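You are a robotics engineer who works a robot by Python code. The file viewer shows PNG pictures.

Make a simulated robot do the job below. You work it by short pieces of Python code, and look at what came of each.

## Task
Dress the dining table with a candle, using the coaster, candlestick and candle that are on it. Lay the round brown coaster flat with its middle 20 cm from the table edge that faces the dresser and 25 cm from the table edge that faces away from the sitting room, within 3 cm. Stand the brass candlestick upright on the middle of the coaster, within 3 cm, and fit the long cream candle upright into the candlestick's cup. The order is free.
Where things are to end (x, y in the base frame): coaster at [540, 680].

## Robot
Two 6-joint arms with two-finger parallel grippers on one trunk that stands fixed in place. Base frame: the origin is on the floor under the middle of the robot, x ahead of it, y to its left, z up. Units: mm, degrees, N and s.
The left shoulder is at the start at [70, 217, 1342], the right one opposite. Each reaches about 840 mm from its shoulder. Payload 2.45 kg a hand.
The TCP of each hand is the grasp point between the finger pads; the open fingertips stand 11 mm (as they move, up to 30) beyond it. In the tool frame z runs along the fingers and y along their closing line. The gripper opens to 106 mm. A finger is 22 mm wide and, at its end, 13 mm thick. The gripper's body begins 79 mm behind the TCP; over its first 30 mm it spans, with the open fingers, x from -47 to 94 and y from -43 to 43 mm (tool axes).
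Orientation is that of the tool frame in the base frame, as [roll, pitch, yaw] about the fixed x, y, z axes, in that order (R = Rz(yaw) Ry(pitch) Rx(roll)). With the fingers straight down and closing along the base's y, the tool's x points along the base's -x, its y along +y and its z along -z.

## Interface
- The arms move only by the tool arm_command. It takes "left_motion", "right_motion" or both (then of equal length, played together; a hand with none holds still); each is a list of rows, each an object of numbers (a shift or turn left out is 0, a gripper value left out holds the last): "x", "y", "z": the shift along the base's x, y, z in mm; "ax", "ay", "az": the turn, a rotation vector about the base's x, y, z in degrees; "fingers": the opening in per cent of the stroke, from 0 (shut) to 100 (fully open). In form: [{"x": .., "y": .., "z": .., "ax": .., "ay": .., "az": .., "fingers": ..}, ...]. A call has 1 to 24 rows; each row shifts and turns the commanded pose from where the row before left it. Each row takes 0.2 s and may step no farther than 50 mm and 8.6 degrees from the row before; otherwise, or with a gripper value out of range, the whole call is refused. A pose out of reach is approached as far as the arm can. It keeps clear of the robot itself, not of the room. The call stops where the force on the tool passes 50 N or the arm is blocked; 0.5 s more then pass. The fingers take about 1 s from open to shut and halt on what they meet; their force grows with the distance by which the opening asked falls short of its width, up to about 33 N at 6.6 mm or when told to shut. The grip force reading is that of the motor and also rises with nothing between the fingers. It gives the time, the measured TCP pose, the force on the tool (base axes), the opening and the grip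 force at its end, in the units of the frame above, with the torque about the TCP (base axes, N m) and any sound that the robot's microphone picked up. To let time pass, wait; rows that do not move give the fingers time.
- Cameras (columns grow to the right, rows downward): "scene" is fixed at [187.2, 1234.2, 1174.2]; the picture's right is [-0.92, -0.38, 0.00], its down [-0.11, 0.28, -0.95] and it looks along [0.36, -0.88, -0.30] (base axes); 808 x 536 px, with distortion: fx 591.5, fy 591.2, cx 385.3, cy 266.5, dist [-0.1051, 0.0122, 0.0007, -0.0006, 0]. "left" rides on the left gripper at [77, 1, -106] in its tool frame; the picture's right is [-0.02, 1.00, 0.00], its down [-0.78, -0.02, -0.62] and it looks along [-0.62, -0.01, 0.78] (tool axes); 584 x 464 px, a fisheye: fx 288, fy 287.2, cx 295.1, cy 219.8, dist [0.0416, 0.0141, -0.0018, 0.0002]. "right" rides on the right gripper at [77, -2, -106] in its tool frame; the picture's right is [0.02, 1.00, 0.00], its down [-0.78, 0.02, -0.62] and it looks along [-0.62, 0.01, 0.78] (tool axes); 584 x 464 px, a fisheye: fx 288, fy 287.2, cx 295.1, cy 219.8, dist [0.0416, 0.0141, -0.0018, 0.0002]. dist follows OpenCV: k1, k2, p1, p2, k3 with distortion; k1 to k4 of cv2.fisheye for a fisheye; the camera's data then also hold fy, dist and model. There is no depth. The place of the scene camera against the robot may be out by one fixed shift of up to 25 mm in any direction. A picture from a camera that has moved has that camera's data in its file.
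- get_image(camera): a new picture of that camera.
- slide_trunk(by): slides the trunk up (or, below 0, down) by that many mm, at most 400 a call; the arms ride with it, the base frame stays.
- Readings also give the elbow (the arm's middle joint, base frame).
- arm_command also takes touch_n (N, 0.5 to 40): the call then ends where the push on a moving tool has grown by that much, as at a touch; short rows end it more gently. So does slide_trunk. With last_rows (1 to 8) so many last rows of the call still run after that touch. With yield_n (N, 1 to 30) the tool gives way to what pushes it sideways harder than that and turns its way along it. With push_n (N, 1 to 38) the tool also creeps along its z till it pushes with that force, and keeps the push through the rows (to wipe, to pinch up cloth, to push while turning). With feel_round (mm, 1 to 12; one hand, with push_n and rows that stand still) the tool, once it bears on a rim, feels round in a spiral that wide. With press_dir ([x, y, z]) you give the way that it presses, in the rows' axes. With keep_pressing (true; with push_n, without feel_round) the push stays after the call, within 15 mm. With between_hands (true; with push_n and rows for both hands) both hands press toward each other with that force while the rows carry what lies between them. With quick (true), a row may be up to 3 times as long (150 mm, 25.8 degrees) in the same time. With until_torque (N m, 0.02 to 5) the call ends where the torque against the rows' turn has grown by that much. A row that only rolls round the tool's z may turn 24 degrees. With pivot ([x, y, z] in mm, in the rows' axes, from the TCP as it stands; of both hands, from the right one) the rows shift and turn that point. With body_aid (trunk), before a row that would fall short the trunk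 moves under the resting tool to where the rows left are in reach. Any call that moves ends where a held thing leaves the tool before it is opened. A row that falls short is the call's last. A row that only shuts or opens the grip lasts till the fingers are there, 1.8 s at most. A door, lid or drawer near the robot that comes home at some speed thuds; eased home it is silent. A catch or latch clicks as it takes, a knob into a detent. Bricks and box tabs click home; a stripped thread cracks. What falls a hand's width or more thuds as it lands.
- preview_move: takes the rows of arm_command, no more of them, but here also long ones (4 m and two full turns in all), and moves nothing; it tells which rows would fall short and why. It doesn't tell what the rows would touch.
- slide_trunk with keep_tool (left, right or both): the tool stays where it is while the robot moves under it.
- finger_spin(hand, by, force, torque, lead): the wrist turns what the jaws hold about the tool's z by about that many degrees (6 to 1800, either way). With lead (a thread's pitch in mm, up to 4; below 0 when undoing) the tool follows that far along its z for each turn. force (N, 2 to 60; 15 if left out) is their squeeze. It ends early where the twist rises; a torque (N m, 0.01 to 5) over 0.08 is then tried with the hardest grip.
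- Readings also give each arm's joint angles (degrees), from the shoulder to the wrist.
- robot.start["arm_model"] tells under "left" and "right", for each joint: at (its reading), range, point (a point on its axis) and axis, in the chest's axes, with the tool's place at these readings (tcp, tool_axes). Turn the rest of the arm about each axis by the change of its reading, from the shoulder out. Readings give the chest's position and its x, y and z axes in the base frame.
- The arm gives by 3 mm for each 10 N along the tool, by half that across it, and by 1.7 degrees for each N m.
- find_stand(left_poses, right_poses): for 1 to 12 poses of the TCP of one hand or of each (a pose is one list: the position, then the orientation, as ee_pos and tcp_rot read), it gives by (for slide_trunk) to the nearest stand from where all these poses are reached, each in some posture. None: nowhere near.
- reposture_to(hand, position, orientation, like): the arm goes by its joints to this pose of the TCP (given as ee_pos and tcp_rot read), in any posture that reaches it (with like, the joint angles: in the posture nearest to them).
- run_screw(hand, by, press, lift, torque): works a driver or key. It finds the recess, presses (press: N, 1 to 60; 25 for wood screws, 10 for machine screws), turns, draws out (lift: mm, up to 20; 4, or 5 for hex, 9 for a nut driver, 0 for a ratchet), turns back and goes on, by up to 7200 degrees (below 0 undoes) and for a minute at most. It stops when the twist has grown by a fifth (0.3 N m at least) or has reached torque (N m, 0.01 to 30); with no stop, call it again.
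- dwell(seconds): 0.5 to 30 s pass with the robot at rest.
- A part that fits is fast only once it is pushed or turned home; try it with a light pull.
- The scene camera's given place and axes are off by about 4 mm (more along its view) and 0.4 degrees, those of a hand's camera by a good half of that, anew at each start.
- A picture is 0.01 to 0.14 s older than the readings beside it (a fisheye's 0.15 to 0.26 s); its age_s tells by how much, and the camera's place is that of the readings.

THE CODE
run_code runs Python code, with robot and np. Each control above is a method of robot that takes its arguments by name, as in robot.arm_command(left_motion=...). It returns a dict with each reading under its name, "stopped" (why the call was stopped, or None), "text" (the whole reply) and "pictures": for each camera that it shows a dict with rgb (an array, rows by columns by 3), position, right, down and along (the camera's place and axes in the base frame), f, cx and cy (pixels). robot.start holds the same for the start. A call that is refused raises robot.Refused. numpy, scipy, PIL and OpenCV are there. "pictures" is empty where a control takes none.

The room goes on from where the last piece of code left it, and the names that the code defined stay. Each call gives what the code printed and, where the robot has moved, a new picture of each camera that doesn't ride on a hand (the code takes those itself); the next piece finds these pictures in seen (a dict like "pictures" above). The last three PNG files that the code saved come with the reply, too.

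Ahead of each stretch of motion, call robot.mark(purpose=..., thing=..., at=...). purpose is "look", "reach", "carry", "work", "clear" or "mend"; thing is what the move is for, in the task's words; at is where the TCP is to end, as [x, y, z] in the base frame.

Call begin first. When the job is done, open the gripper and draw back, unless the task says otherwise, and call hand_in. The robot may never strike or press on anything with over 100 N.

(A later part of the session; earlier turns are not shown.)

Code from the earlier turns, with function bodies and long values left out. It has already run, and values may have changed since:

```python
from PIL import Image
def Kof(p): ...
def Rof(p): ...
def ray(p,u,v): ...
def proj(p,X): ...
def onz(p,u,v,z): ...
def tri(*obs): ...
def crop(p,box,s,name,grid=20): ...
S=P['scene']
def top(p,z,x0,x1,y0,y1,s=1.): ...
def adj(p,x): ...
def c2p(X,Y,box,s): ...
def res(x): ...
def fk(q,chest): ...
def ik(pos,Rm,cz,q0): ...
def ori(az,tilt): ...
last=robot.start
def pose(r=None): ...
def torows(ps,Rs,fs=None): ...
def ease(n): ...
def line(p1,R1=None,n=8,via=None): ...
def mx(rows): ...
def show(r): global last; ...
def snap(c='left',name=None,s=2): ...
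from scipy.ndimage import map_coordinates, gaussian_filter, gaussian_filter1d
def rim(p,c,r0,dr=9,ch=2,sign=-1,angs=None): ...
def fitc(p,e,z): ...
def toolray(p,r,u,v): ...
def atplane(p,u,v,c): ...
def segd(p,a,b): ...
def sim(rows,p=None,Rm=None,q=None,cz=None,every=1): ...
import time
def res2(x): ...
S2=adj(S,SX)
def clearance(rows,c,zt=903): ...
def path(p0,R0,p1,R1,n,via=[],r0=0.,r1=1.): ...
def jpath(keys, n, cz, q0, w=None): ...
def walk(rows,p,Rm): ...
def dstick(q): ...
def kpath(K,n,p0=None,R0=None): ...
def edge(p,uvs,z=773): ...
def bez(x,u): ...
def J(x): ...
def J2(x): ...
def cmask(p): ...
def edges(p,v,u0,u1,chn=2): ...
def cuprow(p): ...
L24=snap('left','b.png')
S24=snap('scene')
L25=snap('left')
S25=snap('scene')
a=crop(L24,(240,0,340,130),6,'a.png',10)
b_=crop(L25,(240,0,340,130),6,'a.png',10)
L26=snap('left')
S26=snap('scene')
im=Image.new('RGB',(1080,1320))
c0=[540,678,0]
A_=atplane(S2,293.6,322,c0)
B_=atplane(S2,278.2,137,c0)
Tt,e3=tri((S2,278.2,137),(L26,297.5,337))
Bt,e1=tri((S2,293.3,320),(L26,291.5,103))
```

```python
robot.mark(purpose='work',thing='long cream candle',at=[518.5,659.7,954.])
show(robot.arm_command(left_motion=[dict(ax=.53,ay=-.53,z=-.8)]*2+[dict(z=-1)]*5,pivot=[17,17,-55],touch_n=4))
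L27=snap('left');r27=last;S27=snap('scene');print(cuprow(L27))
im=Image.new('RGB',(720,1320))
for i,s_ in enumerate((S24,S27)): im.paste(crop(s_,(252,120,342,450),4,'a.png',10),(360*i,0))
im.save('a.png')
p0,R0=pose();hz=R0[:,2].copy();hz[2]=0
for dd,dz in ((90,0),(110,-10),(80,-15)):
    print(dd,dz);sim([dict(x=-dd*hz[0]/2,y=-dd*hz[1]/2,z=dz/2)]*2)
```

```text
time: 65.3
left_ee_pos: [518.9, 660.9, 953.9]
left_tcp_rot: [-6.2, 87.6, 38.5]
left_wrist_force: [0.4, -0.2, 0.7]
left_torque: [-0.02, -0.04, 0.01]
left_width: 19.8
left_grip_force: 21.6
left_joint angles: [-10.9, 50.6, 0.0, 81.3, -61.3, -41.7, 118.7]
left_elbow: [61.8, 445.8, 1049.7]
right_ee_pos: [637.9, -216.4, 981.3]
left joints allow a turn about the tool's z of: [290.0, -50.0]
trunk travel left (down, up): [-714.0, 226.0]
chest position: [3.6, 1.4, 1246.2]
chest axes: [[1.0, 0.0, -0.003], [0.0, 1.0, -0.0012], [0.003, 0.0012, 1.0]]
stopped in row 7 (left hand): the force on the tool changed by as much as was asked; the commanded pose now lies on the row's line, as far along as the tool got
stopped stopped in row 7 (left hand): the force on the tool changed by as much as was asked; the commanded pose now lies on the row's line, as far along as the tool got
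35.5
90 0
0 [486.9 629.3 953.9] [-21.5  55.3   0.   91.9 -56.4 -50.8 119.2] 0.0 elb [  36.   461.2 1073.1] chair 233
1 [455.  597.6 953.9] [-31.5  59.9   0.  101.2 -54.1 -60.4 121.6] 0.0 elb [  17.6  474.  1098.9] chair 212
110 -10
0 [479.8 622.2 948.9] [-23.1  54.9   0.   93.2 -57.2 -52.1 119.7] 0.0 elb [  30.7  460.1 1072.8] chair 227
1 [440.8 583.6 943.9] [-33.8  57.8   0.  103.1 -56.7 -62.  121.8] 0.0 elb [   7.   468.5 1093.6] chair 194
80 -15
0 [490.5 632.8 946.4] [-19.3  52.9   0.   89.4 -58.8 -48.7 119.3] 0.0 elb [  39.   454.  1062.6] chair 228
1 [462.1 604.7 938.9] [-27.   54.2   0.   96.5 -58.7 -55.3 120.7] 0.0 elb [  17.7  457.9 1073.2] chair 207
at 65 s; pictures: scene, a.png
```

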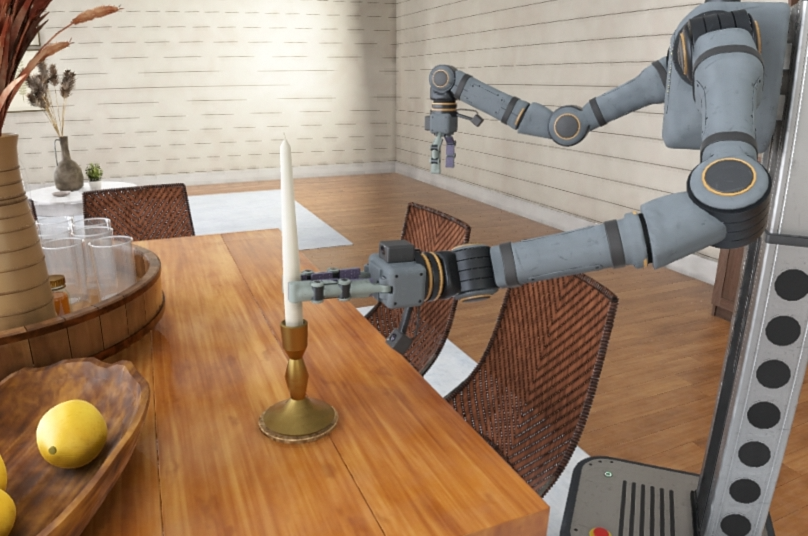

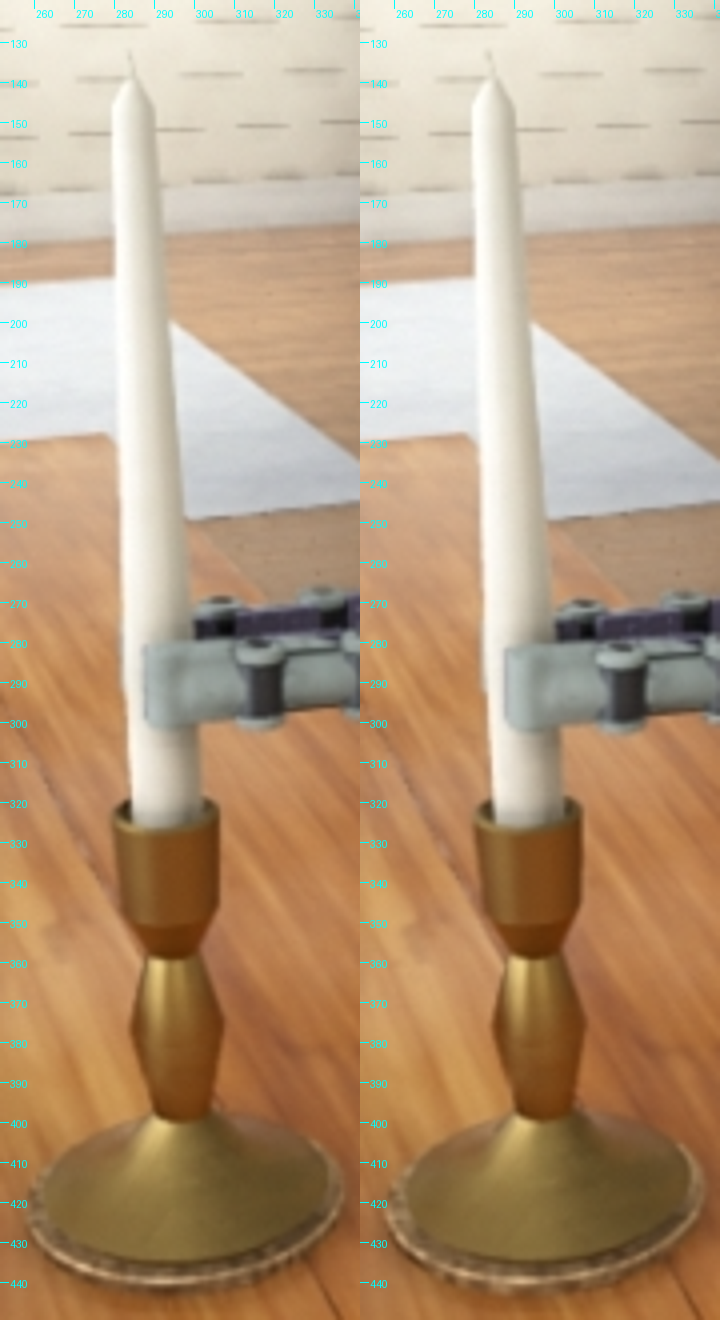

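```python
end=p0-110*hz
rows=line(end,None,n=7);rows[0]['fingers']=100
pv=robot.preview_move(left_motion=rows)['text'];print(pv)
if 'every row' in pv:
    robot.mark(purpose='clear',thing='long cream candle',at=[float(v) for v in end])
    show(robot.arm_command(left_motion=[dict(fingers=23),dict(fingers=55)]+rows))
time.sleep(1)
L28=snap('left','b.png');r28=last;S28=snap('scene');crop(S28,(232,120,362,460),4,'a.png',10)
```

```text
every row is in reach
time: 68.9
left_ee_pos: [441.5, 581.7, 952.5]
left_tcp_rot: [-0.7, 87.4, 44.3]
left_wrist_force: [0.5, 0.1, 0.2]
left_torque: [-0.03, -0.01, -0.01]
left_width: 105.8
left_grip_force: 0.1
left_joint angles: [-34.6, 59.3, 0.0, 104.6, -55.3, -63.9, 121.3]
left_elbow: [6.8, 473.0, 1099.2]
right_ee_pos: [637.8, -216.4, 981.2]
left joints allow a turn about the tool's z of: [290.0, -50.0]
trunk travel left (down, up): [-714.0, 226.0]
chest position: [3.8, 2.3, 1247.2]
chest axes: [[1.0, 0.0, -0.0028], [0.0, 1.0, -0.0012], [0.0028, 0.0012, 1.0]]
stopped None
at 69 s; pictures: scene, b.png, a.png
```

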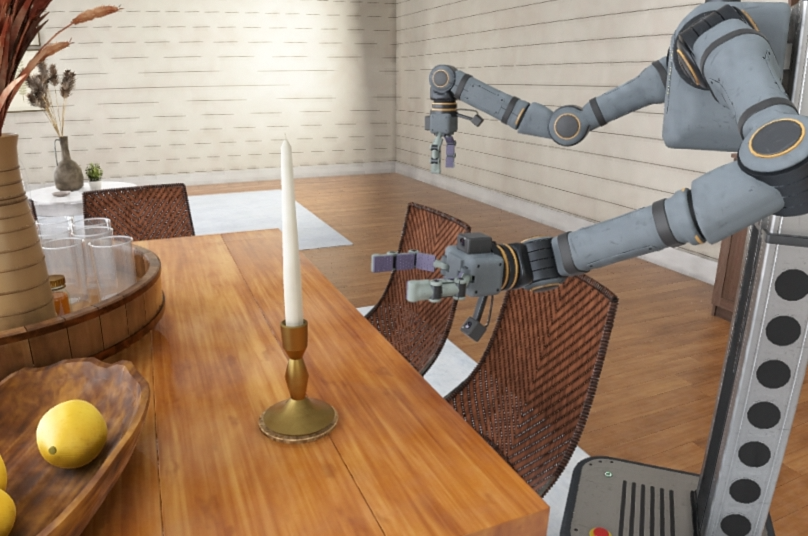

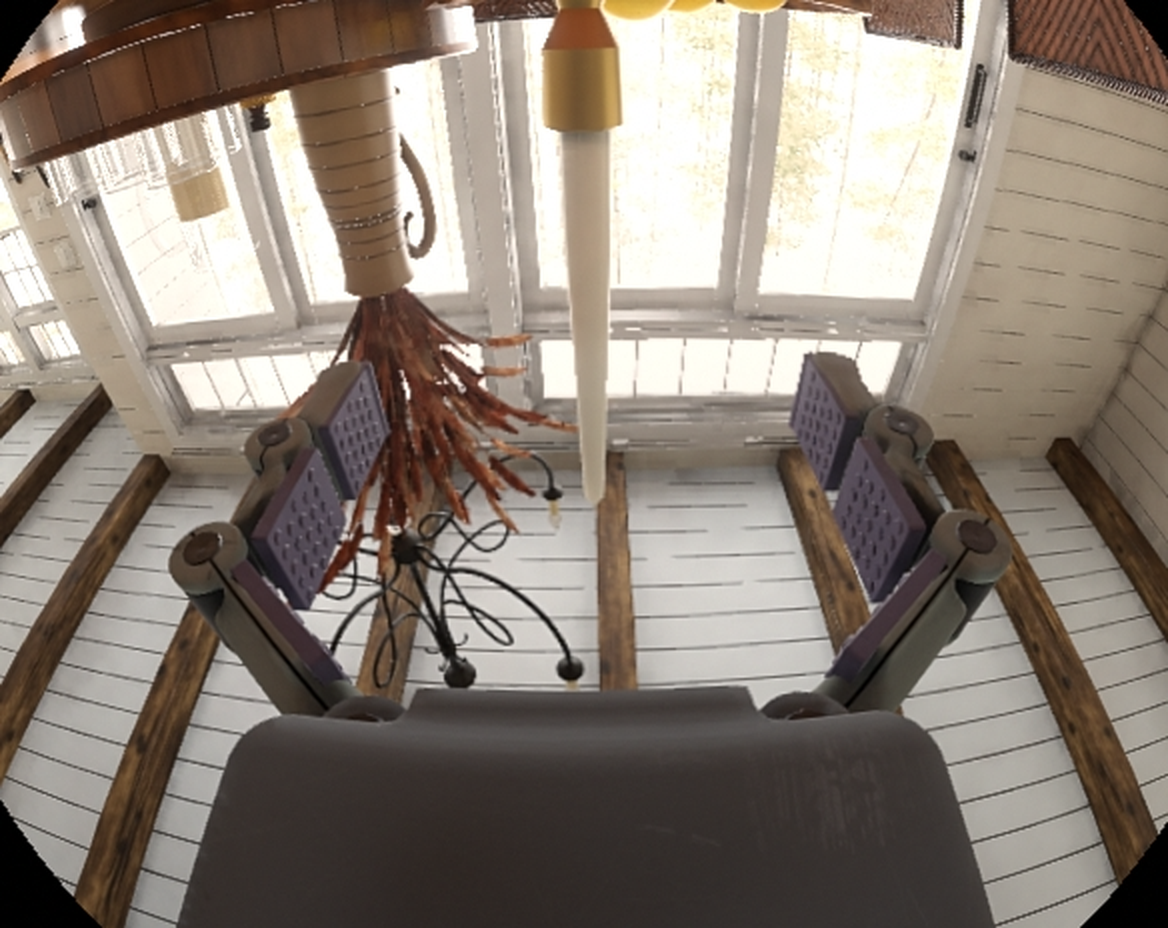

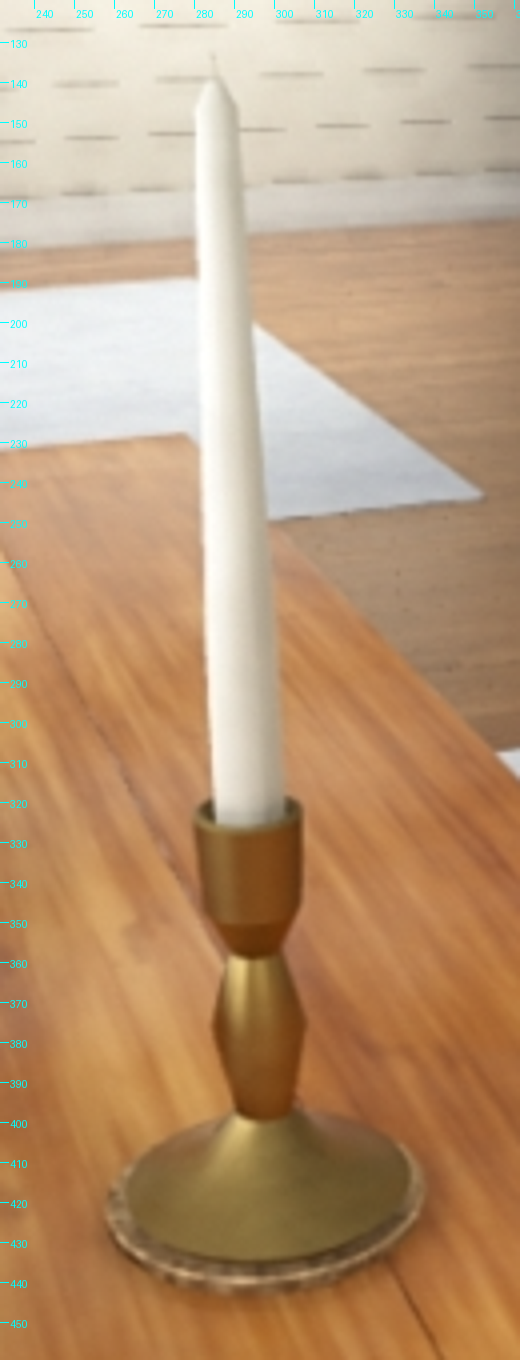

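```python
S29=snap('scene');L29=snap('left')
Tt,_=tri((S2,285.3,139),(L29,296.7,251));Bt,_=tri((S2,293.5,322),(L29,291.7,62));print(Tt,Bt,'lean',np.degrees((Tt-Bt)[:2]/(Tt-Bt)[2]))
print('coaster',onz(S2,297.8,418.3,777.5),'foot',onz(S2,299,416,780))
dif=np.abs(gaussian_filter(S29['rgb'].astype(float),(1,1,0))-gaussian_filter(S['rgb'].astype(float),(1,1,0))).max(2)
Image.fromarray((dif*4).clip(0,255).astype(np.uint8)).save('a.png')
```

```text
[ 538.3  677.8 1126.4] [538.9 678.9 911.7] lean [-0.2 -0.3]
coaster [539.8 679.9 777.5] foot [539.1 678.  780. ]
at 69 s; pictures: a.png
```

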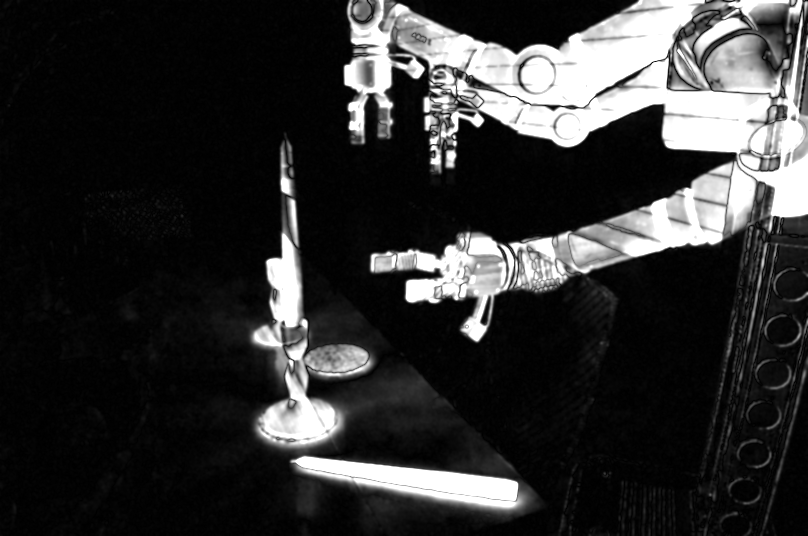

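Request:
hand_in()

```text
Handed in.
```

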